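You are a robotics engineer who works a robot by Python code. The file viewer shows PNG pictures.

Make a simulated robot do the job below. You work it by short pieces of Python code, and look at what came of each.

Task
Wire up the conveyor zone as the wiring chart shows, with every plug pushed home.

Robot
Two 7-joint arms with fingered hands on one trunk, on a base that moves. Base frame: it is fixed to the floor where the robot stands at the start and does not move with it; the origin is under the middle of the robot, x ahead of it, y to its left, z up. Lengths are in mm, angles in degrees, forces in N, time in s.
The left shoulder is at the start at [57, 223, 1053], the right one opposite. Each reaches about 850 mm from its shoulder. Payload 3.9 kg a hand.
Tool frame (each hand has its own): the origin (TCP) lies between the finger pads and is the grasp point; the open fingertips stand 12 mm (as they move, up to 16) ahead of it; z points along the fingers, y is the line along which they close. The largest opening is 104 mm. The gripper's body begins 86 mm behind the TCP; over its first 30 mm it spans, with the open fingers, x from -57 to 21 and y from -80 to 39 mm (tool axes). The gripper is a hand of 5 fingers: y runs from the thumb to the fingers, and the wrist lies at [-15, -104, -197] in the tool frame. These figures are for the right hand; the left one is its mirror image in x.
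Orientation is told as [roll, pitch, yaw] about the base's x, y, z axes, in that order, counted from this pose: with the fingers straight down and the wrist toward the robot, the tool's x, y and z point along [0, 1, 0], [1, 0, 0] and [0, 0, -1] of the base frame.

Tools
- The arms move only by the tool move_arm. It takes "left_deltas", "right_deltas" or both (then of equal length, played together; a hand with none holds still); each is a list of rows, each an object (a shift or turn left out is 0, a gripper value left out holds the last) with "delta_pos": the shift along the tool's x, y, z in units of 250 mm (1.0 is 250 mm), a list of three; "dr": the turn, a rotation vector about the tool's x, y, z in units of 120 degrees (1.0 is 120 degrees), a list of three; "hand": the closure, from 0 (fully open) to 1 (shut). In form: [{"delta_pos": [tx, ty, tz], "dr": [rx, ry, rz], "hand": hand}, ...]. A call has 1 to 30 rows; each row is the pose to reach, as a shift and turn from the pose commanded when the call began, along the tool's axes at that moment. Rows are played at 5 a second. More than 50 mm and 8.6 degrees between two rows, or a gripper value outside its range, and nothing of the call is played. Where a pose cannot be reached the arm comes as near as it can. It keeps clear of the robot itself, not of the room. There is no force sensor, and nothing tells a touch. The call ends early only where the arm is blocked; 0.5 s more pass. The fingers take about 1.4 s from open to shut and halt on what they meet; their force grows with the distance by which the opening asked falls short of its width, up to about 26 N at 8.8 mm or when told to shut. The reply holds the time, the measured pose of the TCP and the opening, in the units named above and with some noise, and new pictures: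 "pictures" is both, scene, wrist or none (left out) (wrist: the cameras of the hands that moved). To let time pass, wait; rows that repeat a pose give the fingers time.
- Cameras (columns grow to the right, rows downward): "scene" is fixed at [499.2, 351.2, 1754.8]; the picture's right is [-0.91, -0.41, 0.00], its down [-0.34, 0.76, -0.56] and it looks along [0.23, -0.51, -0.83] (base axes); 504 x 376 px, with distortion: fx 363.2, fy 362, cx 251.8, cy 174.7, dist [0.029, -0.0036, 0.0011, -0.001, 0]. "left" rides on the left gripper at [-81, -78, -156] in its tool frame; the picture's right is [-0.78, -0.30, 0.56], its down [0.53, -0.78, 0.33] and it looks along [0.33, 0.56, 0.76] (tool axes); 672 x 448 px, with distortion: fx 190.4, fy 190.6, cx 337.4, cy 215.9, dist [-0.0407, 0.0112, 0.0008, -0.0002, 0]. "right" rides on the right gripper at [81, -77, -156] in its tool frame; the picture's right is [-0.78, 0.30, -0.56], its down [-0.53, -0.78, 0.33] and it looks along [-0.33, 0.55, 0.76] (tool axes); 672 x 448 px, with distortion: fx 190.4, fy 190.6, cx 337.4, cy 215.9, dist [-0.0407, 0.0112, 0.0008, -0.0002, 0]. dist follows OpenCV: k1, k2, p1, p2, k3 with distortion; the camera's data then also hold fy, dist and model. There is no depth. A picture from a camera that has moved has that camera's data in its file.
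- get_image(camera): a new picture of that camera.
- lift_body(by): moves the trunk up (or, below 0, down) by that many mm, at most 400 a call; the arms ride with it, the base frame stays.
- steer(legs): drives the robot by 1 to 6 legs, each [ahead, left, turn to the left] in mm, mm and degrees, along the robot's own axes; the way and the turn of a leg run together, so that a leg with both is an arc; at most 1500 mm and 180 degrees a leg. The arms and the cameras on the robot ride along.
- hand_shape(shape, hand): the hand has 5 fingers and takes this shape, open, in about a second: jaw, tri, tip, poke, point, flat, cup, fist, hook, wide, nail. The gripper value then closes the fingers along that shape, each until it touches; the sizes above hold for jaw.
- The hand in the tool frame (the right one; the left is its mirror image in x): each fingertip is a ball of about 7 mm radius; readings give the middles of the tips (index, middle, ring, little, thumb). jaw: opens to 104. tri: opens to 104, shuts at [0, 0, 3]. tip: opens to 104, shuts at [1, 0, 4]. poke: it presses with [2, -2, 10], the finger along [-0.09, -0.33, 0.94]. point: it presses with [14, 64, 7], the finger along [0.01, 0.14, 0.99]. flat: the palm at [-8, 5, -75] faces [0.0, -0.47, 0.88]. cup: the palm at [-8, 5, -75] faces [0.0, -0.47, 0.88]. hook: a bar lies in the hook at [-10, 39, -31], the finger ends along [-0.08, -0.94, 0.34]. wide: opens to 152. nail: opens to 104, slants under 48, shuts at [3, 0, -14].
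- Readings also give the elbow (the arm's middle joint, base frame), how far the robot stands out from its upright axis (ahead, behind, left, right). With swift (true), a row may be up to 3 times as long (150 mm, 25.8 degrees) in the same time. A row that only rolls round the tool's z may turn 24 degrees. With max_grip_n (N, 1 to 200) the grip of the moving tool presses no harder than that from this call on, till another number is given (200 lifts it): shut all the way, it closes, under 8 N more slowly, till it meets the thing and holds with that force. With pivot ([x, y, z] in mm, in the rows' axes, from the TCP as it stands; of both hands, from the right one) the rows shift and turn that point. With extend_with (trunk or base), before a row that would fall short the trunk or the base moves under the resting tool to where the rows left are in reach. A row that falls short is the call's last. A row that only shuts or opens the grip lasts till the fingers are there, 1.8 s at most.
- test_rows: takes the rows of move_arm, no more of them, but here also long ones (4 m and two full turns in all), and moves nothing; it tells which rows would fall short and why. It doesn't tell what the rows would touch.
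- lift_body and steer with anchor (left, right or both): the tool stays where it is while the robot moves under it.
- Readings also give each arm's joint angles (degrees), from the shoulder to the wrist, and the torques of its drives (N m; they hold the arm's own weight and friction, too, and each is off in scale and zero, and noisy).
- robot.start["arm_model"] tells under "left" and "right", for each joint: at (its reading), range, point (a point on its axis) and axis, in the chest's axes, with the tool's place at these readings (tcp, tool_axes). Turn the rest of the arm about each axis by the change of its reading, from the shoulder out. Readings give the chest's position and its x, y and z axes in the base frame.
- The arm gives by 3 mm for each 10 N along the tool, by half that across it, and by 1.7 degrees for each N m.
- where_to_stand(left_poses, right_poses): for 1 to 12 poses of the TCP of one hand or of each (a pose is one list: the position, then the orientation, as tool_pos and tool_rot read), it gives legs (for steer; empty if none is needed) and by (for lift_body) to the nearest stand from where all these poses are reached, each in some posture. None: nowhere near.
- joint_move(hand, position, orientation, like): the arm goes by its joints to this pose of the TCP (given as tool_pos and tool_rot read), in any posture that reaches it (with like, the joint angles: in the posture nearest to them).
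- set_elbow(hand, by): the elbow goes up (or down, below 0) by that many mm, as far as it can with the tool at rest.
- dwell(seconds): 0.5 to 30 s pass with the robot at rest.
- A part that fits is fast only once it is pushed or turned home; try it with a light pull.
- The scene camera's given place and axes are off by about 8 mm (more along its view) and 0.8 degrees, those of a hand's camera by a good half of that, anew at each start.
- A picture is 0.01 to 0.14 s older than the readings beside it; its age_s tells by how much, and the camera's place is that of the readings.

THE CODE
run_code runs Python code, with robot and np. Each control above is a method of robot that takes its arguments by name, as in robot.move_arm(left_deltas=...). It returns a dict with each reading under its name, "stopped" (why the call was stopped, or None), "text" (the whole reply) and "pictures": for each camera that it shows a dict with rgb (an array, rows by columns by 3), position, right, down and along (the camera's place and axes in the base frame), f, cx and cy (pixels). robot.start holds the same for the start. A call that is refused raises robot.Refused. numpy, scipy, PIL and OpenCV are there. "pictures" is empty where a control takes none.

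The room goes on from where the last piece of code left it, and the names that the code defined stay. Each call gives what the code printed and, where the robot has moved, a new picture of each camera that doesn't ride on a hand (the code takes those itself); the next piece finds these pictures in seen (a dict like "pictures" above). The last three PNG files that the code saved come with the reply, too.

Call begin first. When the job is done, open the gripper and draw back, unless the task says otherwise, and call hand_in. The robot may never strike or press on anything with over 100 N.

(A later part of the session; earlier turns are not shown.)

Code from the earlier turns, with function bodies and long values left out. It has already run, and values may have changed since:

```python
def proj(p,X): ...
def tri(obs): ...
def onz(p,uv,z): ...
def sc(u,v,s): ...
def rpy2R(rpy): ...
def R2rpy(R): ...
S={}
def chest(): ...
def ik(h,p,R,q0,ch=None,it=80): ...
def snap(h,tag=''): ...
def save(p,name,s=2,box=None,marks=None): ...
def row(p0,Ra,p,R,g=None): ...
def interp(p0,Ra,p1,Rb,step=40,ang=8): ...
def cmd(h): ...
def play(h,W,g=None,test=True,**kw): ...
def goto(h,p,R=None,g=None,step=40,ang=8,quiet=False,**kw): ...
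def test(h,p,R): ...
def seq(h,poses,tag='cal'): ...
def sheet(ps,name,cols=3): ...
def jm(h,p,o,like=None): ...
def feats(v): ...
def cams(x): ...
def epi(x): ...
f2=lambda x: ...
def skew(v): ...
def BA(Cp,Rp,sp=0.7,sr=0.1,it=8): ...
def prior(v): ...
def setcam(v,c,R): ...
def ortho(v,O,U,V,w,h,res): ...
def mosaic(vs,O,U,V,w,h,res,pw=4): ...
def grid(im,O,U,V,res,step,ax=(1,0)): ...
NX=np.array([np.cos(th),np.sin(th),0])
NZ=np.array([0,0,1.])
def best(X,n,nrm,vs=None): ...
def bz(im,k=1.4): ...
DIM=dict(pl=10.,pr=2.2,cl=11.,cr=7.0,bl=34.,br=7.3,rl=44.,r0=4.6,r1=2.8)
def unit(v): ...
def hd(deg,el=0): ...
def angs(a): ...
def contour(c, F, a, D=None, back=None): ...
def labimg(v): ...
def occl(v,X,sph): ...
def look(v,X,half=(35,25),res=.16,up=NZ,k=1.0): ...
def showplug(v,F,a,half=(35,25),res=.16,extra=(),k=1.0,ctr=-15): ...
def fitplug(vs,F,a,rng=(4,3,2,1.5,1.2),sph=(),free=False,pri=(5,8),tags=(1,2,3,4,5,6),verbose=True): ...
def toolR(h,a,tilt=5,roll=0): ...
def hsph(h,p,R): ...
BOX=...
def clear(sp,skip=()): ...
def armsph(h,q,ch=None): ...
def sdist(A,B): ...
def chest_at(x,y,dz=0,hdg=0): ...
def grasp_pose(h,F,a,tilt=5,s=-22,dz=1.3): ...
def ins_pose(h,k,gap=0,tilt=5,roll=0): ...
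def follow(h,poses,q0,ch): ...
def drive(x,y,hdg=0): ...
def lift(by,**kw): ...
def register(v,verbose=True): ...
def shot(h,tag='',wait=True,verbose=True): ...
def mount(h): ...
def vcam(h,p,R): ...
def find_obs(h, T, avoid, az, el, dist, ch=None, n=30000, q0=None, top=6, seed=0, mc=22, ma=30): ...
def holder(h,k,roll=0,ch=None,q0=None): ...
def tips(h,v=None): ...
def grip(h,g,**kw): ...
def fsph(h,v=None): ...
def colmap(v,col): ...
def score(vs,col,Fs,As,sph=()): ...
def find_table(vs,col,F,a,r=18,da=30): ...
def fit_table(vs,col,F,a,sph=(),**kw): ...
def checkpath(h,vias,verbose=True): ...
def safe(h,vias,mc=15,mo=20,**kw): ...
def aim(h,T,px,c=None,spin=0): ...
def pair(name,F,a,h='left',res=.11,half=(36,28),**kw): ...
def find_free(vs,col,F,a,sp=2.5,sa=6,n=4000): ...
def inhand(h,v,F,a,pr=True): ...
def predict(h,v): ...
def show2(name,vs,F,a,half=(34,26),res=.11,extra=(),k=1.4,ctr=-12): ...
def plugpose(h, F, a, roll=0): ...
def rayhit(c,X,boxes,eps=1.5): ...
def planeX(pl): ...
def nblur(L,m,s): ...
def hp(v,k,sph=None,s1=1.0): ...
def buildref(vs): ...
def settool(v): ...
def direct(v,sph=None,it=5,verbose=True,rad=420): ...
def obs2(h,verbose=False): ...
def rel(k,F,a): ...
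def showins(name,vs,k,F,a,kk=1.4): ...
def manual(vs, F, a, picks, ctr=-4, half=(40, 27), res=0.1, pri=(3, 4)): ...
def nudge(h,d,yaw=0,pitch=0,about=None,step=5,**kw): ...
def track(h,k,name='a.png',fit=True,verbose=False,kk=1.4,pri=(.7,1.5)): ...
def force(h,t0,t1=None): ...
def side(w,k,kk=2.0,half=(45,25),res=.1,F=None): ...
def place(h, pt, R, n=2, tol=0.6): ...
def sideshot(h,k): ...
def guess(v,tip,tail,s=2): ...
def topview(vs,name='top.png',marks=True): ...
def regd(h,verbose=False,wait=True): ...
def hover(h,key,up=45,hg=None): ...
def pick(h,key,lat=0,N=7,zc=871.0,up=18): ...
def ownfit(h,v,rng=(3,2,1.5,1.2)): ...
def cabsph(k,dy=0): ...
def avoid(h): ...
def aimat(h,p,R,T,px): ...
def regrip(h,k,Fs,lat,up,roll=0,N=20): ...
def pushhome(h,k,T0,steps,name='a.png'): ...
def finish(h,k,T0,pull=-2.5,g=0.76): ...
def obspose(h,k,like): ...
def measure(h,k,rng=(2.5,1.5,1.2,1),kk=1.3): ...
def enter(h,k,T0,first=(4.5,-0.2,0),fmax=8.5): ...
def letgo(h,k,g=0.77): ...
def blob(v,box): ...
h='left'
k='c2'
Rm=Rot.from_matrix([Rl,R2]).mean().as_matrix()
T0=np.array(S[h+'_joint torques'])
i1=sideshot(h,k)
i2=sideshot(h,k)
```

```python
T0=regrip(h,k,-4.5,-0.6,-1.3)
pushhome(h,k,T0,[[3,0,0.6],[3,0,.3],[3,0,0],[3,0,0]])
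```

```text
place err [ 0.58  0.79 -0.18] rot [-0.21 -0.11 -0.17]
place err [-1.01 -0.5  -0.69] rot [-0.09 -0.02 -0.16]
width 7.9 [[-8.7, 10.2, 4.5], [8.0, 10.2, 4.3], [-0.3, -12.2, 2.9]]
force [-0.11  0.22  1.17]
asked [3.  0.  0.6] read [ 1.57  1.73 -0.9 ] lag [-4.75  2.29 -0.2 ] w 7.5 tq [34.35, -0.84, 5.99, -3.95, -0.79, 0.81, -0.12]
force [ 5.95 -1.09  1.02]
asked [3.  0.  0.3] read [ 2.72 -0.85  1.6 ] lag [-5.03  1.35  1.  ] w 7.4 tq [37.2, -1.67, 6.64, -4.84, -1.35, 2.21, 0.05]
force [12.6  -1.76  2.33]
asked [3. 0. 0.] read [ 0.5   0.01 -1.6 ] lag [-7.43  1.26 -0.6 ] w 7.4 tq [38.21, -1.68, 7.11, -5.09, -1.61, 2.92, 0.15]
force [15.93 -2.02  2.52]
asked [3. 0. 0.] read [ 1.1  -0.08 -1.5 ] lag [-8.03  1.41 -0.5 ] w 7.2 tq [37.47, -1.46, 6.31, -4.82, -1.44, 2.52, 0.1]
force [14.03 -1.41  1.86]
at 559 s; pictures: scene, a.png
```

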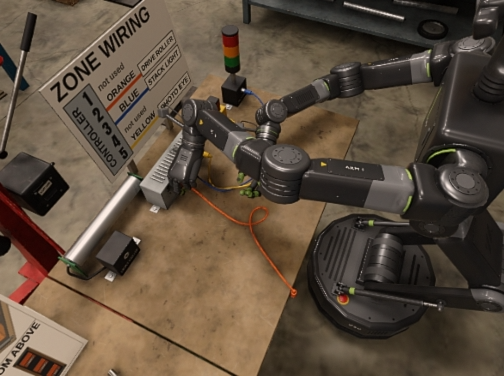

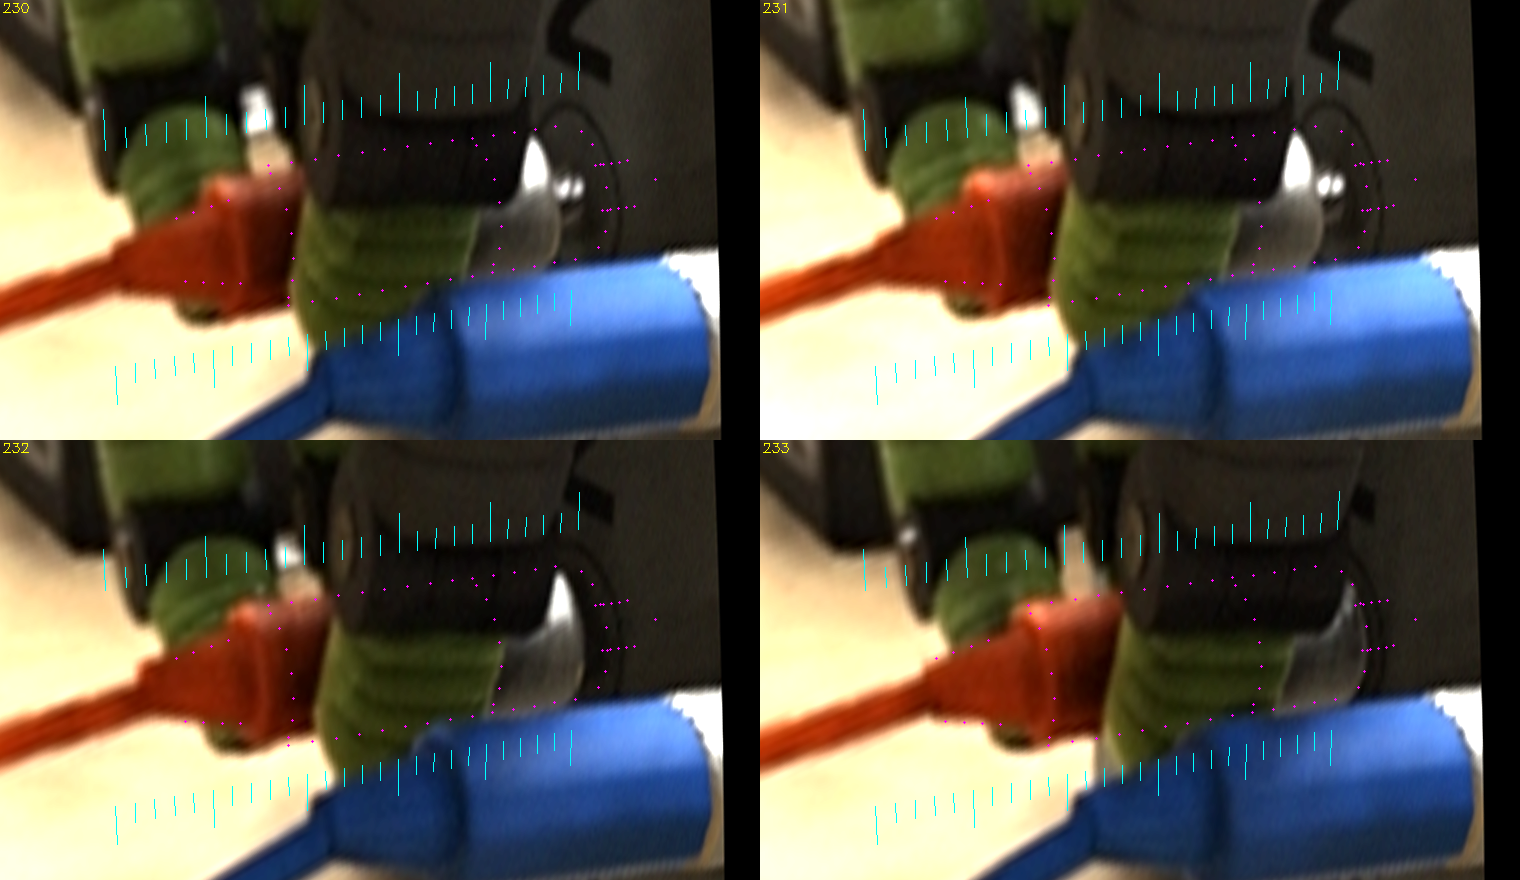

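```python
pushhome(h,k,T0,[[2,0,0],[1.5,0,0],[-9,0,-0.3],[-2,0,0]])
```

```text
asked [ 2. -0.  0.] read [ 1.51 -0.37  1.  ] lag [-8.42  1.04  0.5 ] w 7.2 tq [38.47, -1.41, 6.51, -5.59, -1.9, 3.49, 0.22]
force [18.94 -0.81  1.46]
asked [ 1.5 -0.   0. ] read [ 1.49  0.43 -0.3 ] lag [-7.93  1.18 -0.3 ] w 6.9 tq [39.92, -1.55, 6.89, -6.02, -2.08, 3.59, 0.26]
force [19.68 -0.93  3.47]
asked [-9.   0.  -0.3] read [-4.08 -1.08  1.6 ] lag [-2.6   0.01  1.3 ] w 7.0 tq [36.79, 1.17, 5.37, -3.73, -0.7, -0.86, -0.12]
force [-0.97  0.5   6.83]
asked [-2.  0.  0.] read [1.38 0.83 0.3 ] lag [0.48 0.93 1.8 ] w 7.0 tq [34.76, 1.47, 4.79, -3.6, -0.44, -1.69, -0.26]
force [-4.64  1.42  5.6 ]
at 565 s; pictures: scene, a.png
```

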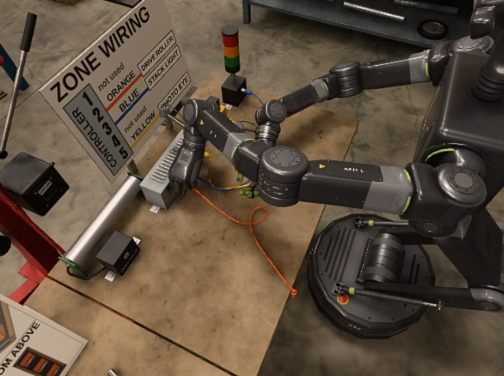

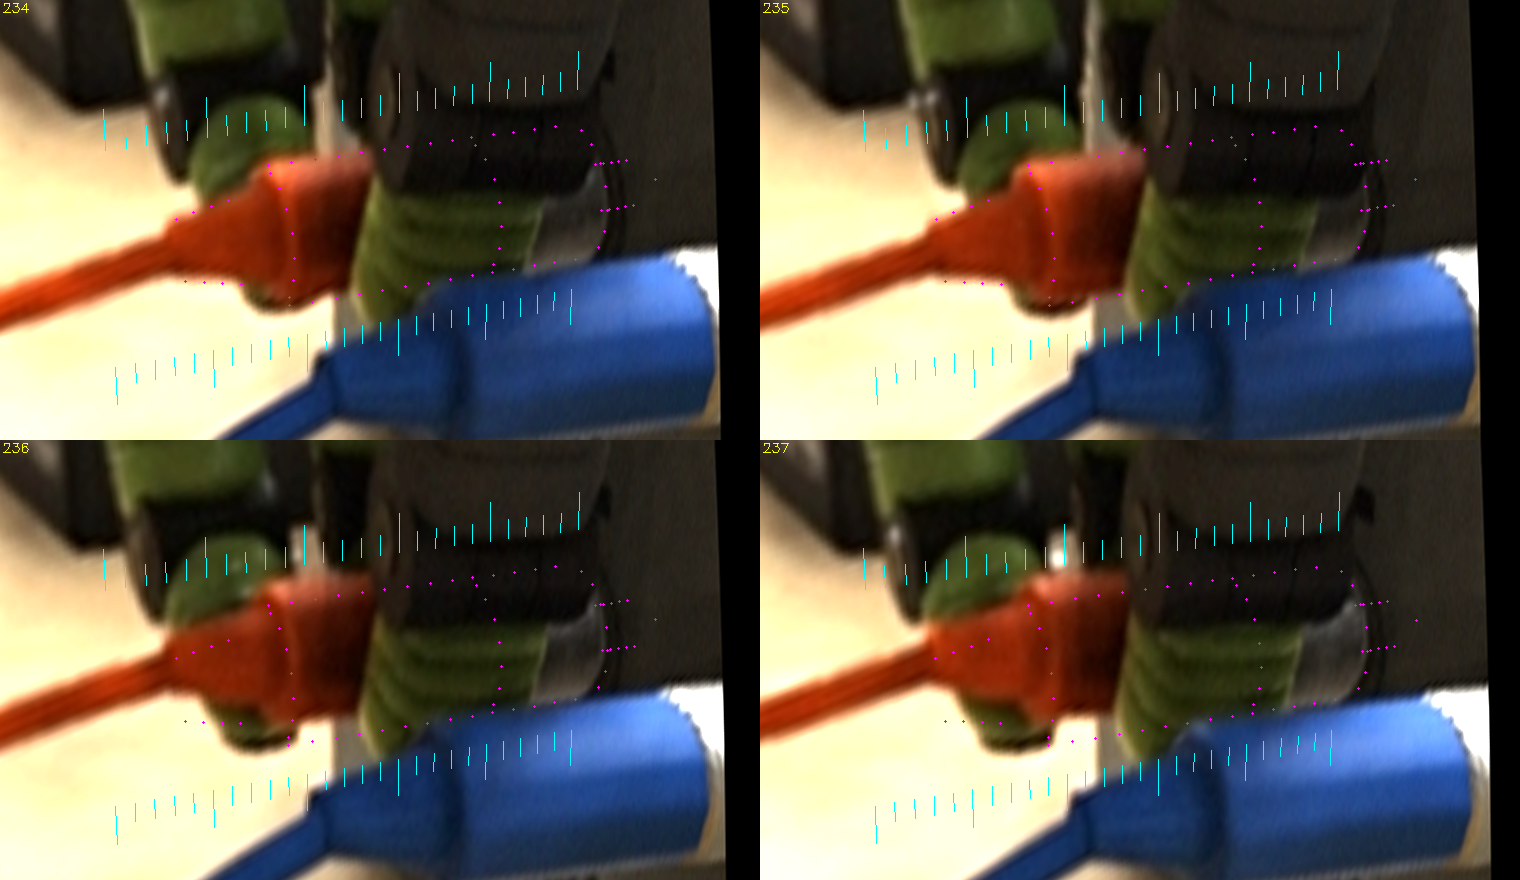

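```python
nudge(h,[2.5,0,-2.5],step=2); print(force(h,T0)); i1=sideshot(h,k)
grip(h,0.785); i2=sideshot(h,k)
nudge(h,[-4,0,30],step=10); nudge(h,[-25,0,45],step=25)
i3=sideshot(h,k); sheet([i1,i2,i3],'a.png',2)
```

```text
asked [ 2.5  0.  -2.5] read [-0.79 -0.52 -2.1 ] lag [-3.01  0.41  2.2 ] w 7.2 tq [32.23, 0.06, 4.75, -4.08, -0.42, -0.19, -0.21]
[ 1.7   0.76 -0.67]
width 23.8 [[-7.9, 17.7, 3.8], [8.4, 17.5, 4.2], [0.0, -19.0, 3.3]]
asked [-4. -0. 30.] read [-4.6  -0.19 28.6 ] lag [-2.82  0.63  0.5 ] w 23.8 tq [32.52, 0.47, 4.97, -3.1, -0.21, -0.5, -0.31]
asked [-25.   0.  45.] read [-25.19  -0.91  45.1 ] lag [-3.   -0.27  0.6 ] w 23.8 tq [30.57, -0.59, 6.0, -3.44, -0.13, -0.46, -0.31]
at 572 s; pictures: scene, a.png
```

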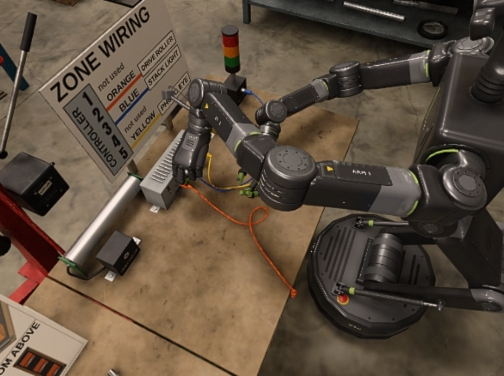

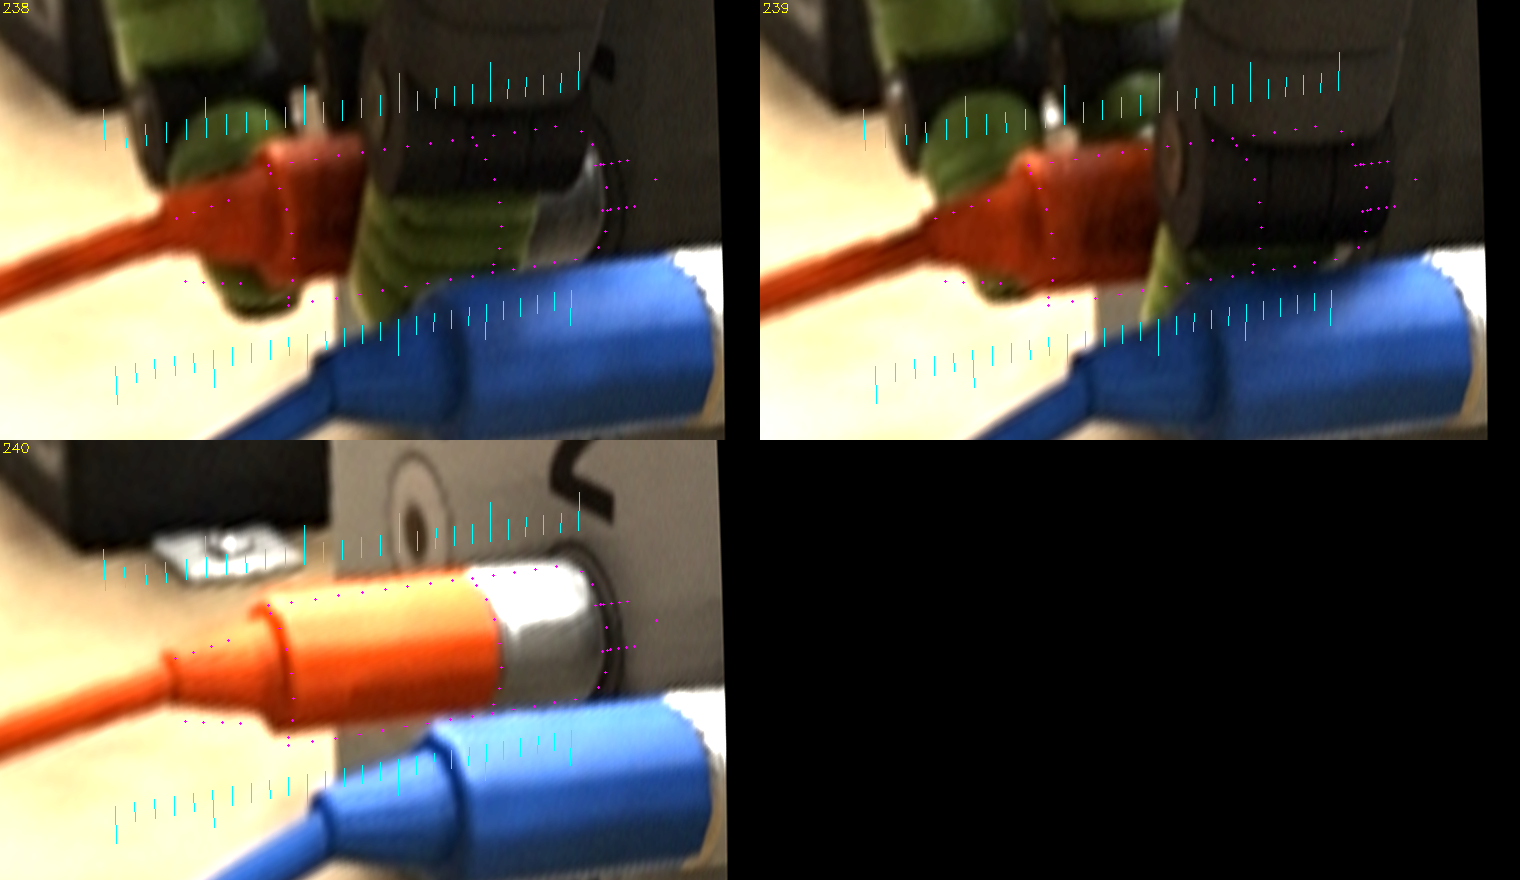

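```python
print(S['robot x, y, heading'], chest()[0])
```

```text
[278.3, -370.7, 0.2] [ 271.4 -371.3 1146.4]
at 572 s; pictures: none, as the robot has not moved
```

```python
p,R=cmd('right')
safe('right',[(p+[-20,-130,70],R),([720,-440,1130],Rm),([760,-640,1120],rpy2R([0,-12,0]))])
p,R=cmd('left')
W=checkpath('left',[(p+[-40,0,60],R),([720,-40,1060],rpy2R([0,0,-20]))])
```

```text
path n 24 env (63.2, 'tower') other 89 margin 15 ikerr 0.0 q [119.  68. -89. 121.  71. -76.  56.] | every row is in reach
right [758.5, -638.9, 1120.9] [-0.2, -11.9, -0.1] q [103.  66. -70. 122.  68. -85.  54.] [461.3, -884.0, 1176.3]
path n 16 env (73.2, 'ctrl') other 322 margin 8 ikerr 0.0 q [120.  79. -98. 115.  92. -69.  17.] | every row is in reach
at 578 s; pictures: scene
```

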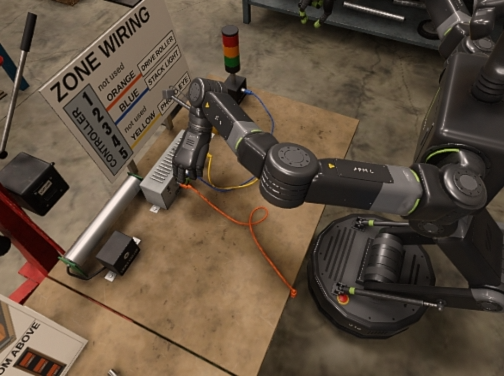

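```python
p,R=cmd('left')
safe('left',[(p+[-40,0,60],R),([780,-60,1070],rpy2R([0,0,-30]))])
v=regd('left',True)
sv=snap('scene')
save(v,'a.png',2); save(sv,'b.png',6,box=(170,170,350,330));
```

```text
path n 17 env (73.2, 'ctrl') other 323 margin 8 ikerr 0.0 q [115.  68. -95. 100.  99. -66.   3.] | every row is in reach
left [777.3, -58.1, 1069.8] [0.1, -0.3, -30.0] q [ 121.   68. -104.  101.  101.  -63.    2.] [431.6, 149.9, 1208.7]
direct 241 left [('table', 20073, 0.88), ('ctrl', 1903, 0.95)] corr [ 0.44  0.03  0.6  -0.06  0.12 -0.03] last [-0. -0. -0.] sd [0.33 0.27 0.07] tcp diff [ 0.86 -0.59  1.49]
at 583 s; pictures: scene, a.png, b.png
```

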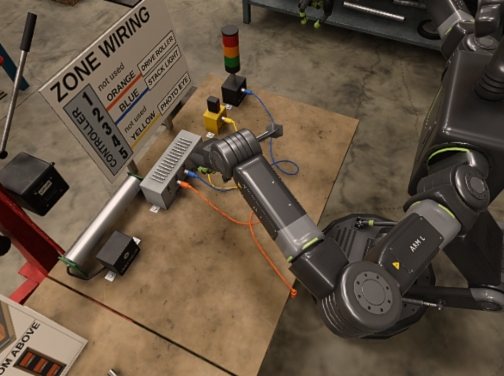

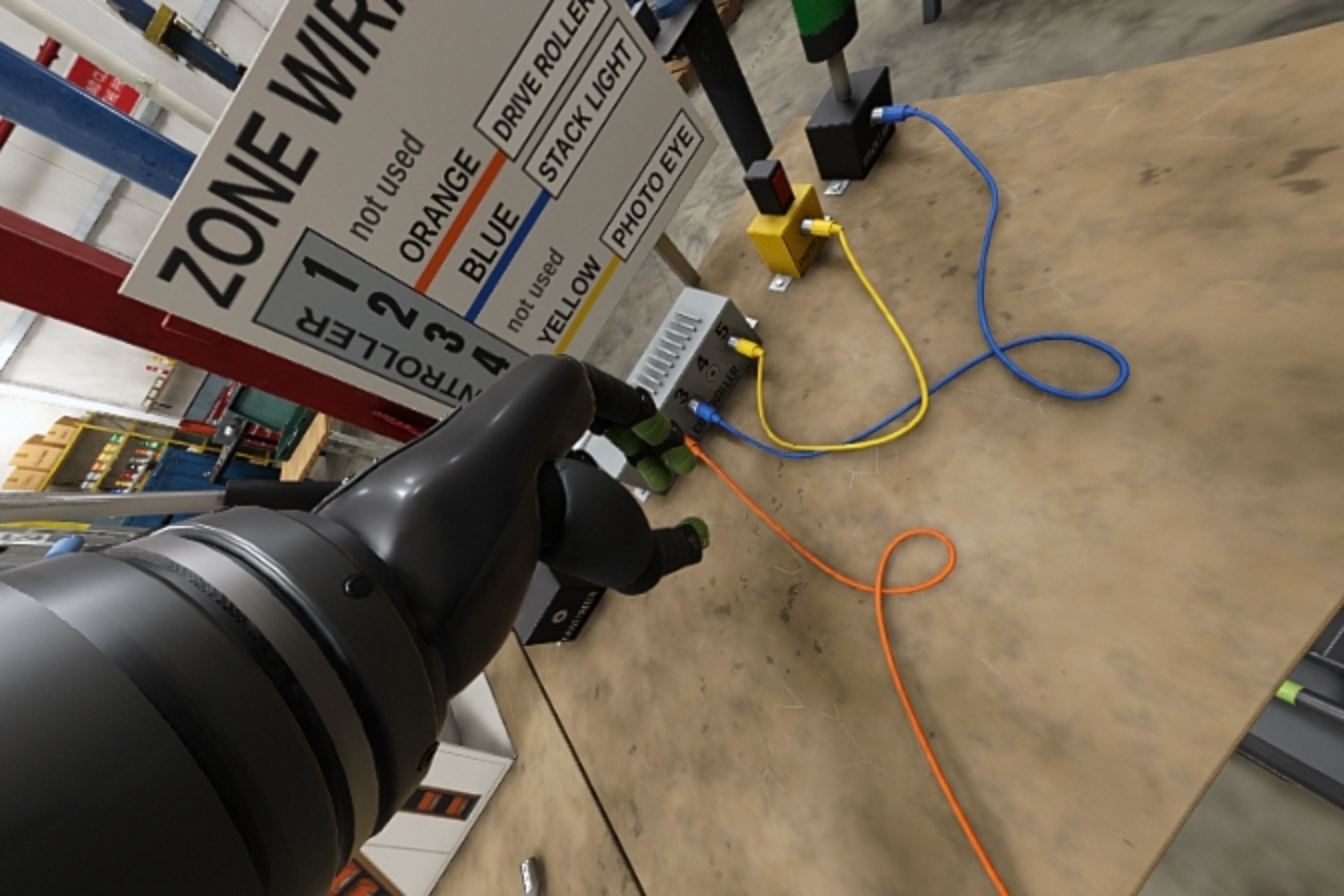

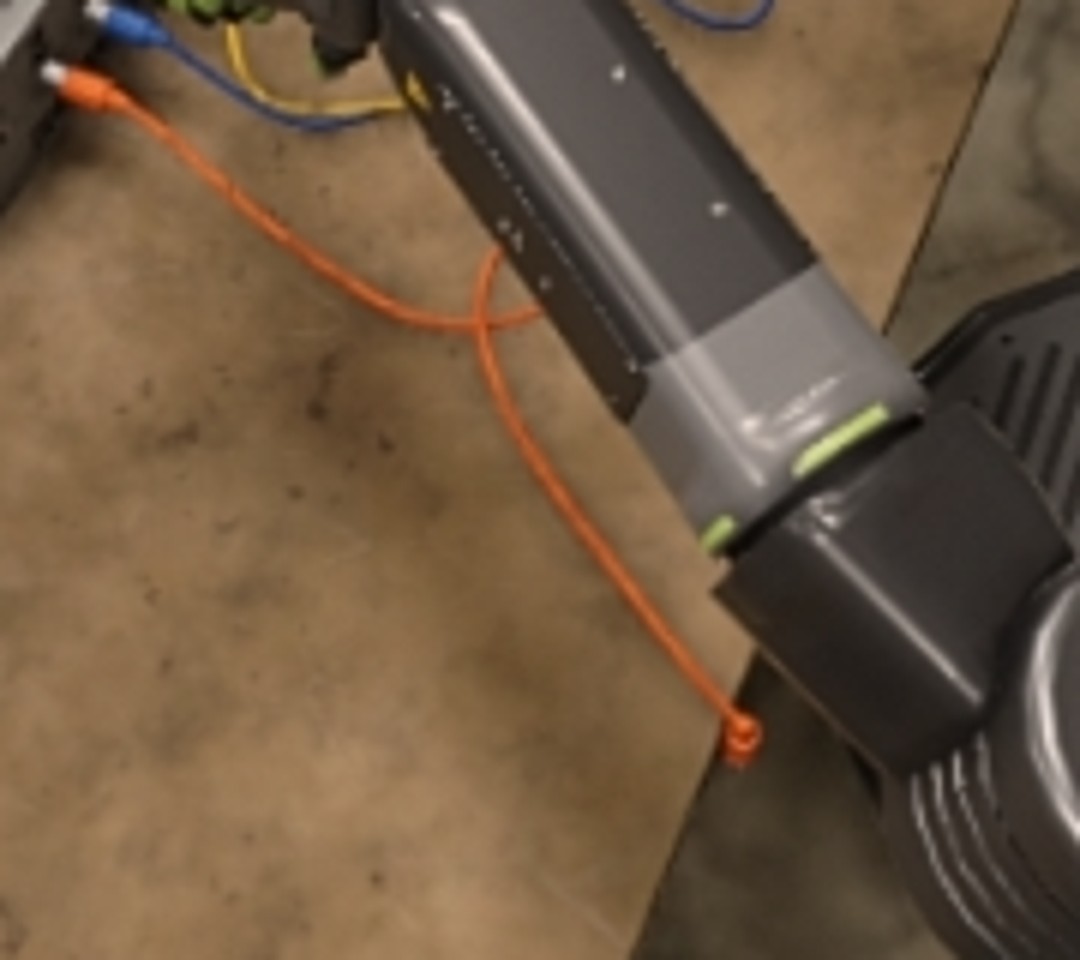

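```python
safe('left',[([740,-100,1120],rpy2R([0,-12,0]))])
drive(210,-200)
v=regd('left',True); save(v,'a.png',2)
print({k_:(np.round(b[0]),np.round(b[1])) for k_,b in BOX.items()})
```

```text
path n 5 env (183.8, 'ctrl') other 301 margin 19 ikerr 0.0 q [125.  69. -97. 125.  72. -75.  58.] | every row is in reach
left [738.2, -98.2, 1120.6] [0.0, -12.6, 0.0] q [ 129.   70. -101.  125.   72.  -74.   58.] [416.2, 149.1, 1221.4]
base [217.9, -203.0, 0.2] [669.5, 72.4, 1121.1] [687.8, -467.2, 1121.7]
direct 243 left [('table', 6341, 0.9)] corr [-0.9  -0.89  0.18 -0.06  0.08  0.06] last [-0. -0. -0.] sd [0.67 0.65 0.28] tcp diff [-0.7  -0.87  1.5 ]
{'ctrl': (array([ 934, -230,  860]), array([1000,  -10,  951])), 'drive': (array([941, 120, 860]), array([1000,  200,  937])), 'photo': (array([ 931, -382,  860]), array([ 990, -318,  937])), 'eye': (array([ 945, -362,  935]), array([ 980, -338,  985])), 'stack': (array([ 928, -532,  860]), array([ 992, -458,  937])), 'roller': (array([1000,  -40,  860]), array([1065,  270,  935])), 'table': (array([ 535, -565,  820]), array([1120, 1500,  860])), 'chart2': (array([900, 320, 860]), array([1100,  700, 1150])), 'trestle': (array([ 570, -570,    0]), array([1100, -400,  820])), 'trestle2': (array([570, 130,   0]), array([1100,  290,  820]))}
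at 587 s; pictures: scene, a.png
```

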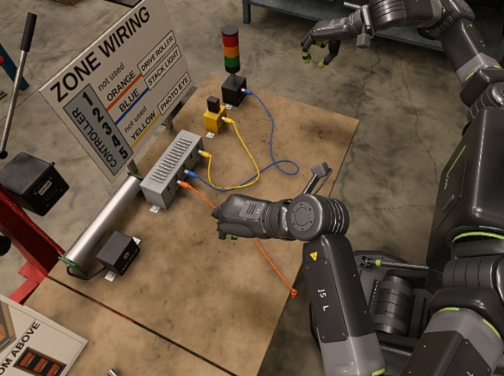

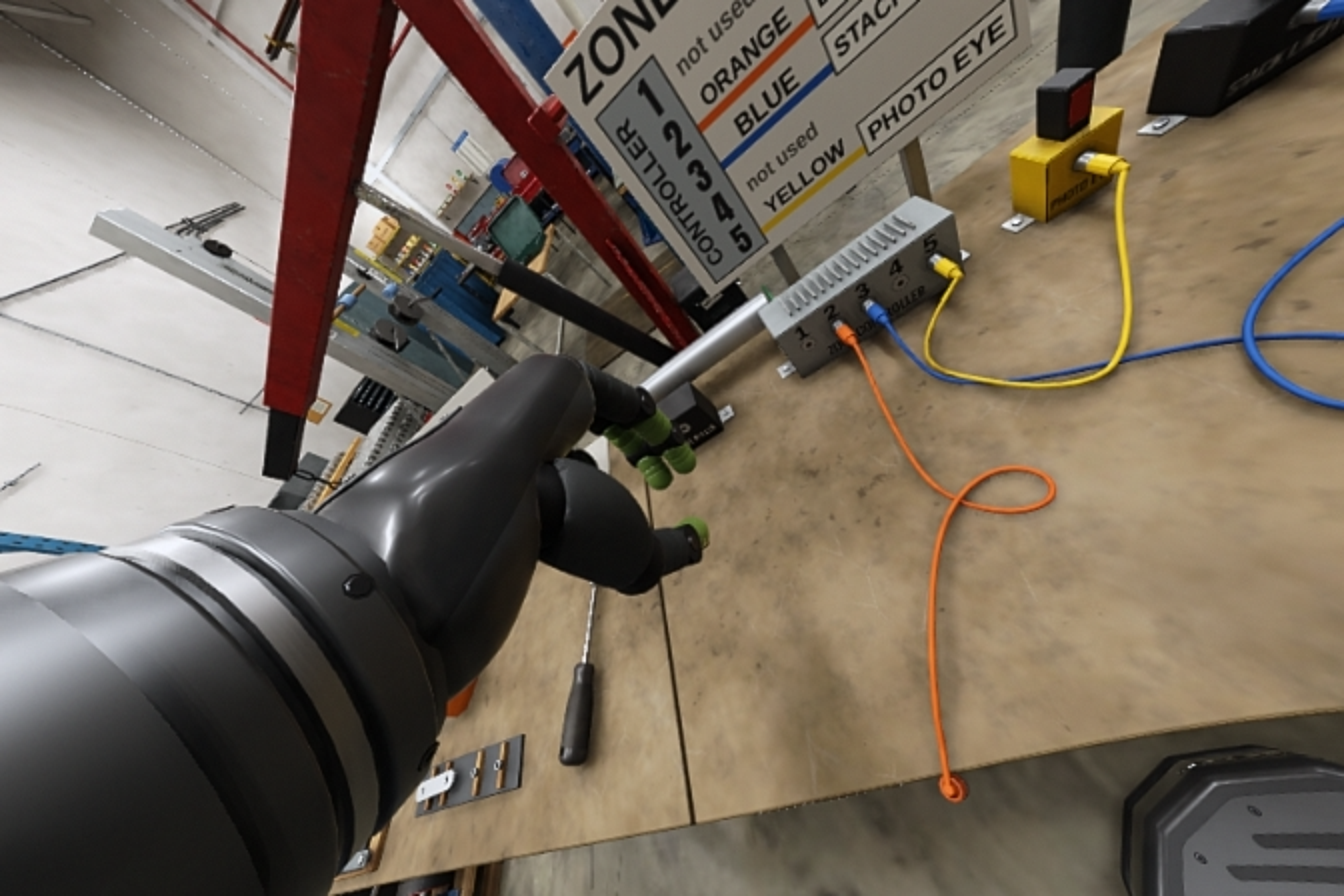

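```python
Pp=onz(v,sc(953,788,2),850); print(Pp, onz(v,sc(945,770,2),862), onz(v,sc(932,650,2),862), onz(v,sc(955,500,2),866))
v243=v
oo=find_obs('right',np.array([530,50,840.]),armsph('left',S['left_joint angles']),(-135,-100),(0,30),(110,220),n=20000)
```

```text
[532.96  60.82 850.  ] [543.08  58.04 862.  ] [610.72  24.25 862.  ] [706.99 -59.1  866.  ]
0 score 47 az,el,d [-107.   22.  114.] px [56. 27.] p [677.  -0. 928.] [-58. -42.  84.] q [ 63.   6. -98.  99. -41. -58.  61.] m 29 (29.2, 'table') 133
1 score 48 az,el,d [-121.    9.  111.] px [ 50. 371.] p [411. 129. 912.] [-89.  13. 167.] q [ 56.  -3. -93.  96. -79.  19.  32.] m 20 (29.5, 'table') 188
2 score 49 az,el,d [-126.    4.  114.] px [ 50. 369.] p [419. 127. 925.] [-95.  10. 161.] q [  69.   -5. -108.   98. -106.   -9.   68.] m 18 (41.6, 'table') 184
3 score 51 az,el,d [-122.   23.  121.] px [34. 73.] p [624.  12. 986.] [-84. -36. 100.] q [  65.    2. -103.  105.  -51.  -67.   46.] m 25 (55.4, 'table') 102
4 score 52 az,el,d [-124.   22.  113.] px [ 87. 383.] p [492. 135. 963.] [-80. -24. 155.] q [ 43.  -5. -73.  91. -69.  23.  47.] m 18 (34.2, 'table') 158
5 score 52 az,el,d [-119.   17.  115.] px [ 51. 102.] p [482. 100. 997.] [-114.    7.  135.] q [  68.   -3. -109.  104.  -70.  -36.   19.] m 20 (33.0, 'table') 168
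at 587 s; pictures: none, as the robot has not moved
```

```python
safe('left',[([660,220,1150],rpy2R([0,-12,0]))])
p2,R2,_=oo[4]
Rm2=rpy2R([-40,-30,80])
W=checkpath('right',[([680,-200,1080],Rm2),(p2+[20,-40,40],R2),(p2,R2)])
```

```text
path n 4 env (222.7, 'chart2') other 340 margin 21 ikerr 0.0 q [127.  85. -92. 111.  83. -74.  26.] | every row is in reach
left [659.7, 218.2, 1150.0] [0.1, -11.8, -0.1] q [129.  85. -94. 111.  83. -74.  26.] [277.1, 345.4, 1178.4]
path n 21 env (40.2, 'table') other 196 margin 10 ikerr 0.0 q [ 58.  -2. -89.  91. -12.  11.   3.] | every row is in reach
at 589 s; pictures: scene
```

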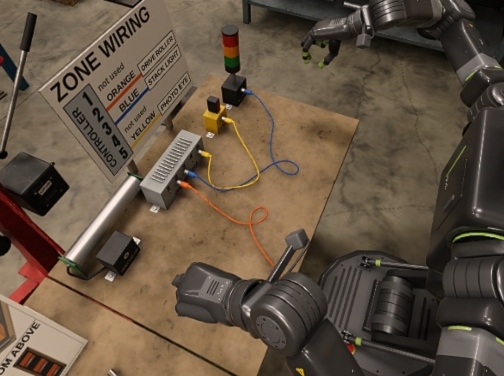

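```python
safe('right',[([680,-200,1080],Rm2),(p2+[20,-40,40],R2),(p2,R2)])
w=regd('right',True); save(w,'a.png',2)
v=regd('left',True); save(v,'b.png',2);
```

```text
path n 21 env (40.2, 'table') other 196 margin 10 ikerr 0.0 q [ 58.  -2. -89.  91. -12.  11.   3.] | every row is in reach
right [492.3, 132.6, 964.3] [-79.8, -24.6, 154.4] q [ 59.  -2. -89.  91.  -9.  11.   1.] [509.9, -394.2, 966.8]
direct 244 right [('table', 2537, 0.65)] corr [ 0.55  0.11 -0.08 -0.05  0.   -0.01] last [-0.01 -0.01 -0.02] sd [0.76 0.94 0.33] tcp diff [ 0.08 -0.35 -0.44]
direct 245 left [] corr [ 0.  0.  0. -0.  0.  0.] last [-0. -0. -0.] sd [1.2 1.2 1.2] tcp diff [-0.23  0.72  1.02]
at 595 s; pictures: scene, a.png, b.png
```

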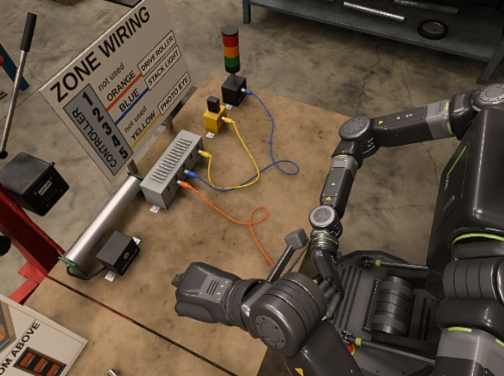

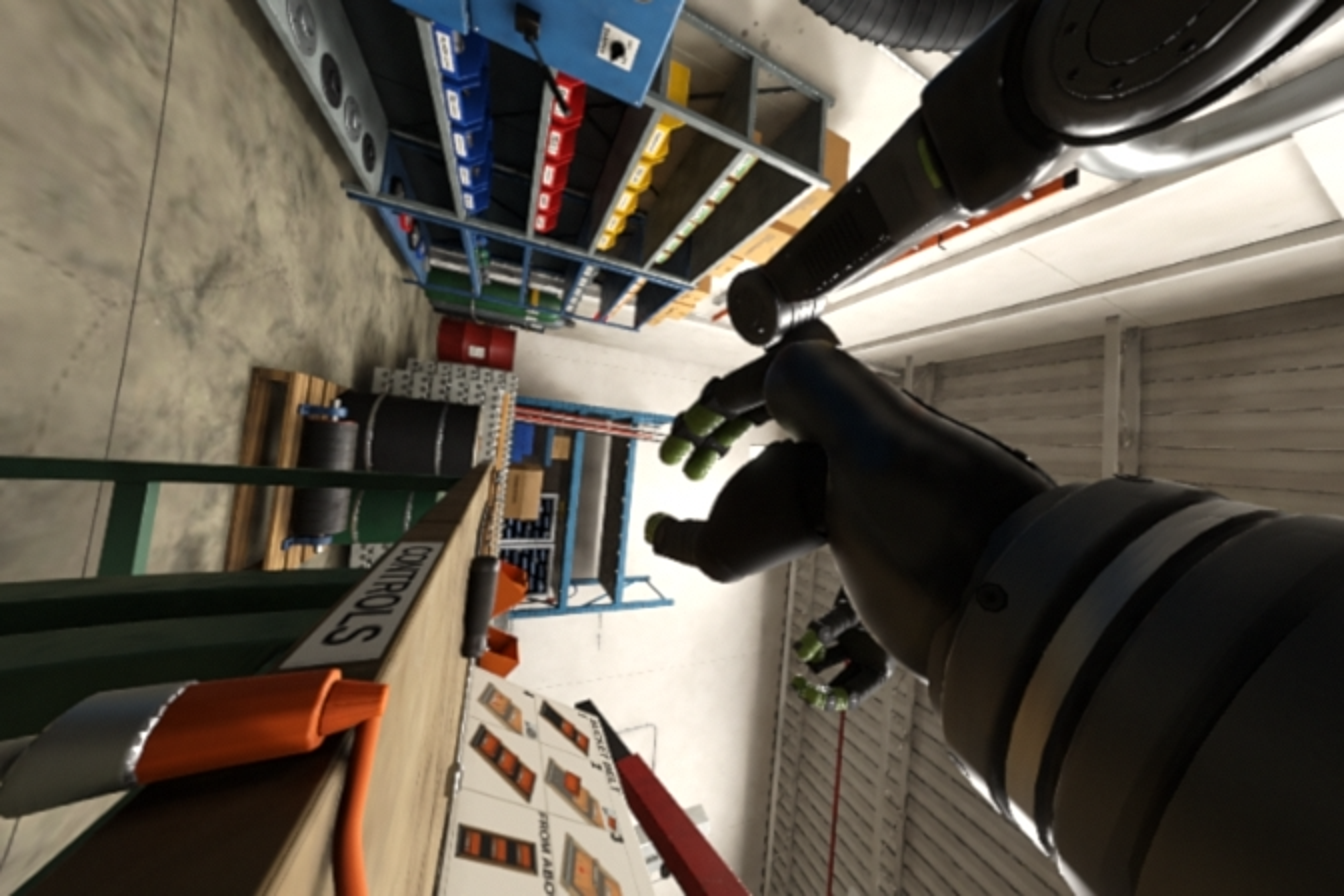

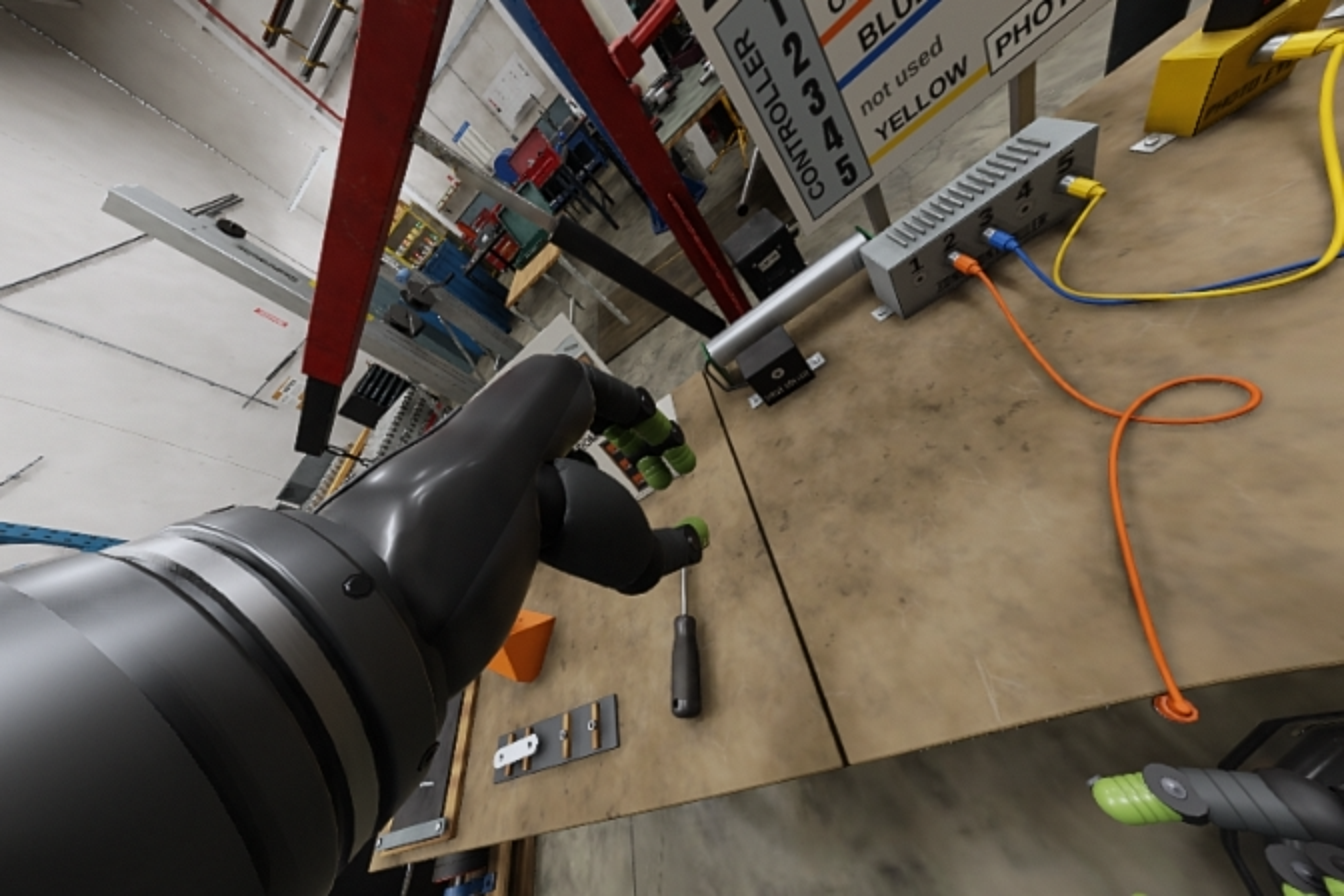

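```python
w244,v245=w,v
Tl,e=tri([(w244,sc(386,699,2)),(v245,sc(1186,711,2)),(v243,sc(953,786,2))]); print('tail',Tl,e)
# edge line from the top views
for vv,pts in ((v243,[(800,802),(900,780),(1050,750),(1200,722)]),(v245,[(900,750),(1050,713),(1250,677)])):
    print([onz(vv,sc(*p_,2),860).round(1).tolist() for p_ in pts])
a0=unit([0.05,0,-1]); F,a,_=fitplug([w244,v245,v243],Tl+a0*45,a0,rng=(4,3,2,1.5),tags=(0,1,2,3,4,5,6,7))
print(F,a,DIM)
X=contour(w244['position'],F,a,DIM)[0]
save(w244,'a.png',5,box=(0,300,240,448),marks=proj(w244,X))
ims=[]
for vv in (v243,v245):
    uv=proj(vv,contour(vv['position'],F,a,DIM)[0]); c=uv.mean(0); ims.append(save(vv,None,10,box=(c[0]-35,c[1]-35,c[0]+35,c[1]+25),marks=uv))
sheet(ims,'b.png',2)
```

```text
tail [532.96  59.89 864.35] [0.95 2.12 2.78]
[[544.3, 174.3, 860.0], [543.4, 91.1, 860.0], [540.9, -7.5, 860.0], [540.0, -82.7, 860.0]]
[[546.6, 236.6, 860.0], [544.8, 126.3, 860.0], [540.4, 22.5, 860.0]]
F [532.57  61.69 820.56] ang [-175.65  -88.85] n [51, 42, 35] res 0.31 
[532.57  61.69 820.56] [-0.02 -0.   -1.  ] {'pl': 9.5, 'pr': 2.4, 'cl': 12.0, 'cr': 6.95, 'bl': 34.0, 'br': 6.95, 'rl': 44.0, 'r0': 4.8, 'r1': 2.85}
at 595 s; pictures: a.png, b.png
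```

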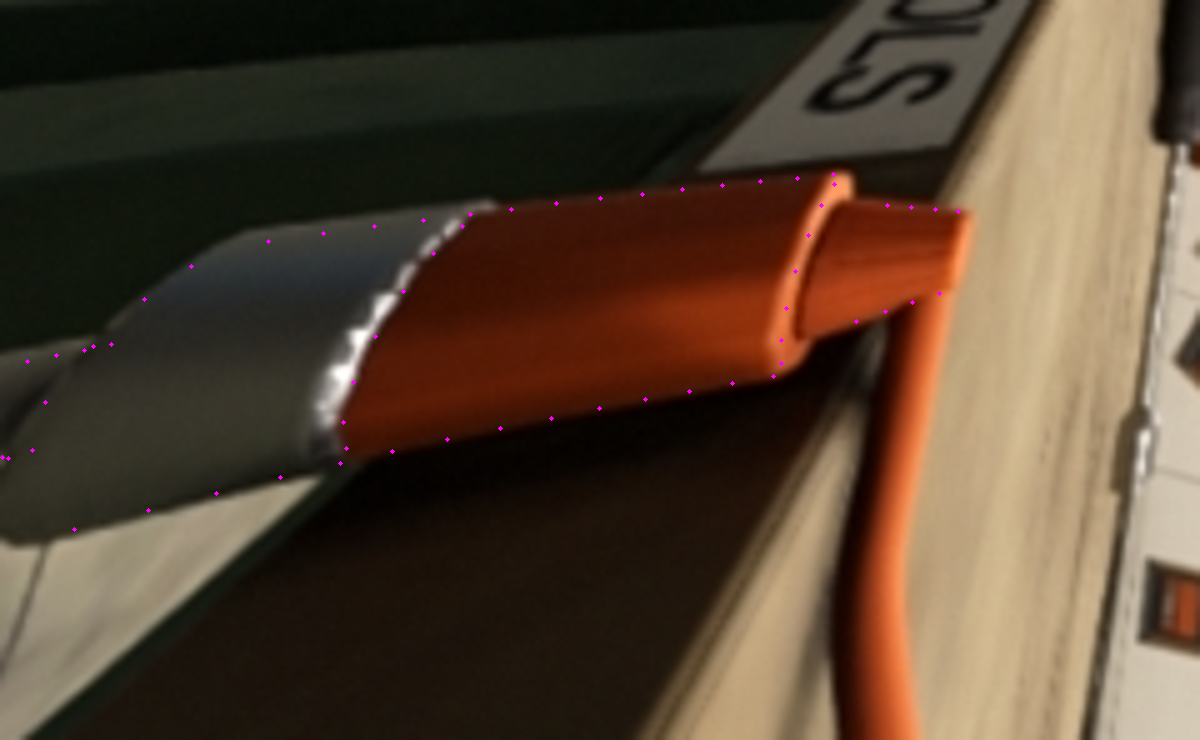

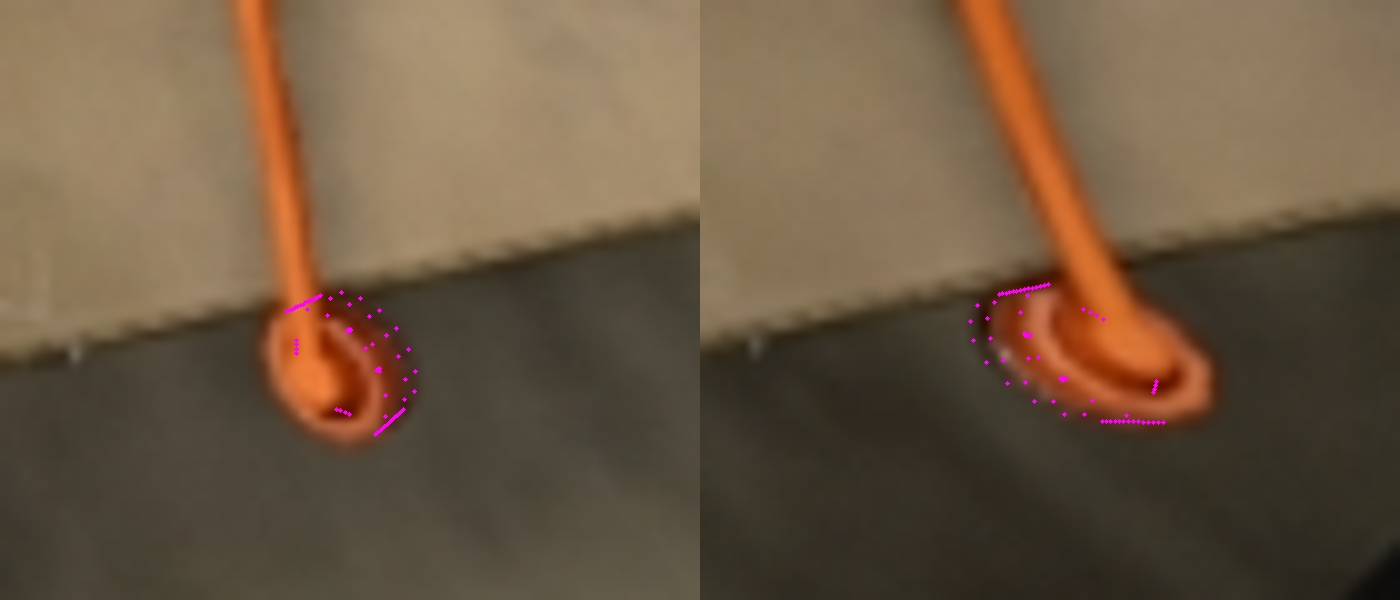

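```python
Fh,ah=F.copy(),a.copy()
print([ (j['range']) for j in robot.start['arm_model']['right']['joints']] if 'joints' in robot.start['arm_model']['right'] else robot.start['arm_model']['right'])
Rg=np.array([-NZ,np.cross(NX,-NZ),NX]).T; pg=Fh-ah*21-Rg@[0,-1.2,3.5]; print(pg,R2rpy(Rg))
rng=np.random.default_rng(0)
def best(h,p,R,ch,n=12):
    out=[]
    for i in range(n):
        q0=np.array([60,30,-60,90,0,0,0])+rng.normal(size=7)*[40,30,50,20,90,50,70]
        s=ik(h,p,R,q0,ch,60)
        if s[1]<1 and s[2]<.5: out.append((round(s[3]),s[0].round().astype(int).tolist(),clear(armsph(h,s[0],ch)[-8:])))
    return sorted(out,reverse=True)[:2]
for bx in (0,100,200):
    for by in (250,350,450):
        print(bx,by,best('right',pg,Rg,chest_at(bx,by)))
```

```text
{'at': [129.1, 56.43, -58.92, 99.48, -90.11, 115.26, -138.1], 'range': [[-66.0, 170.0], [-23.0, 147.0], [-147.0, 147.0], [2.0, 144.0], [-164.0, 164.0], [-115.0, 115.0], [-172.0, 172.0]], 'point': [[37.9, -152.2, 0.6], [37.9, -221.7, 0.7], [80.0, -303.5, 35.1], [182.7, -485.0, 132.5], [206.7, -441.3, 217.9], [238.2, -316.8, 378.5], [278.2, -317.0, 340.7]], 'axis': [[-0.0002, -1.0, 0.0013], [0.6322, -0.0011, -0.7748], [0.4283, -0.8328, 0.3506], [-0.8747, -0.2848, 0.3921], [0.1531, 0.6053, 0.7811], [-0.4581, 0.7439, -0.4867], [0.7266, -0.0021, -0.6871]], 'slides': [False, False, False, False, False, False, False], 'tcp': [374.1, -302.3, 201.4], 'tool_axes': [[0.0011, 1.0, -0.002], [0.986, -0.0007, 0.1668], [0.1668, -0.0021, -0.986]]}
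[529.52  62.99 841.56] [-90.     0.    88.85]
0 250 [(44, [29, 54, -62, 100, 75, 22, -113], (181.8, 'table')), (44, [13, 44, -36, 100, 25, 9, -74], (188.1, 'table'))]
0 350 [(51, [21, 61, -50, 93, 39, 26, -73], (187.4, 'table')), (51, [20, 61, -49, 93, 38, 26, -72], (187.6, 'table'))]
0 450 [(63, [29, 69, -62, 81, 35, 42, -60], (187.3, 'table')), (63, [24, 67, -54, 81, 30, 41, -56], (188.3, 'table'))]
100 250 [(28, [52, 64, -106, 116, 92, 47, -128], (165.5, 'table')), (28, [52, 64, -107, 116, -88, -48, 52], (165.3, 'table'))]
100 350 [(35, [52, 76, -105, 109, 73, 48, -103], (172.9, 'table')), (35, [16, 75, -64, 109, 63, 39, -98], (178.1, 'table'))]
100 450 [(48, [47, 82, -99, 96, 57, 55, -81], (177.4, 'table')), (48, [47, 82, -99, 96, 57, 55, -81], (177.4, 'table'))]
200 250 [(18, [15, 71, -81, 126, -100, -47, 46], (163.2, 'table')), (18, [14, 71, -79, 126, 80, 47, -134], (163.5, 'table'))]
200 350 [(26, [38, 84, -105, 118, -112, -57, 69], (164.9, 'table')), (26, [36, 84, -103, 118, -112, -57, 69], (165.1, 'table'))]
200 450 [(39, [42, 90, -108, 105, 57, 65, -91], (168.7, 'table')), (39, [42, 90, -108, 105, 57, 65, -91], (168.7, 'table'))]
at 595 s; pictures: none, as the robot has not moved
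```

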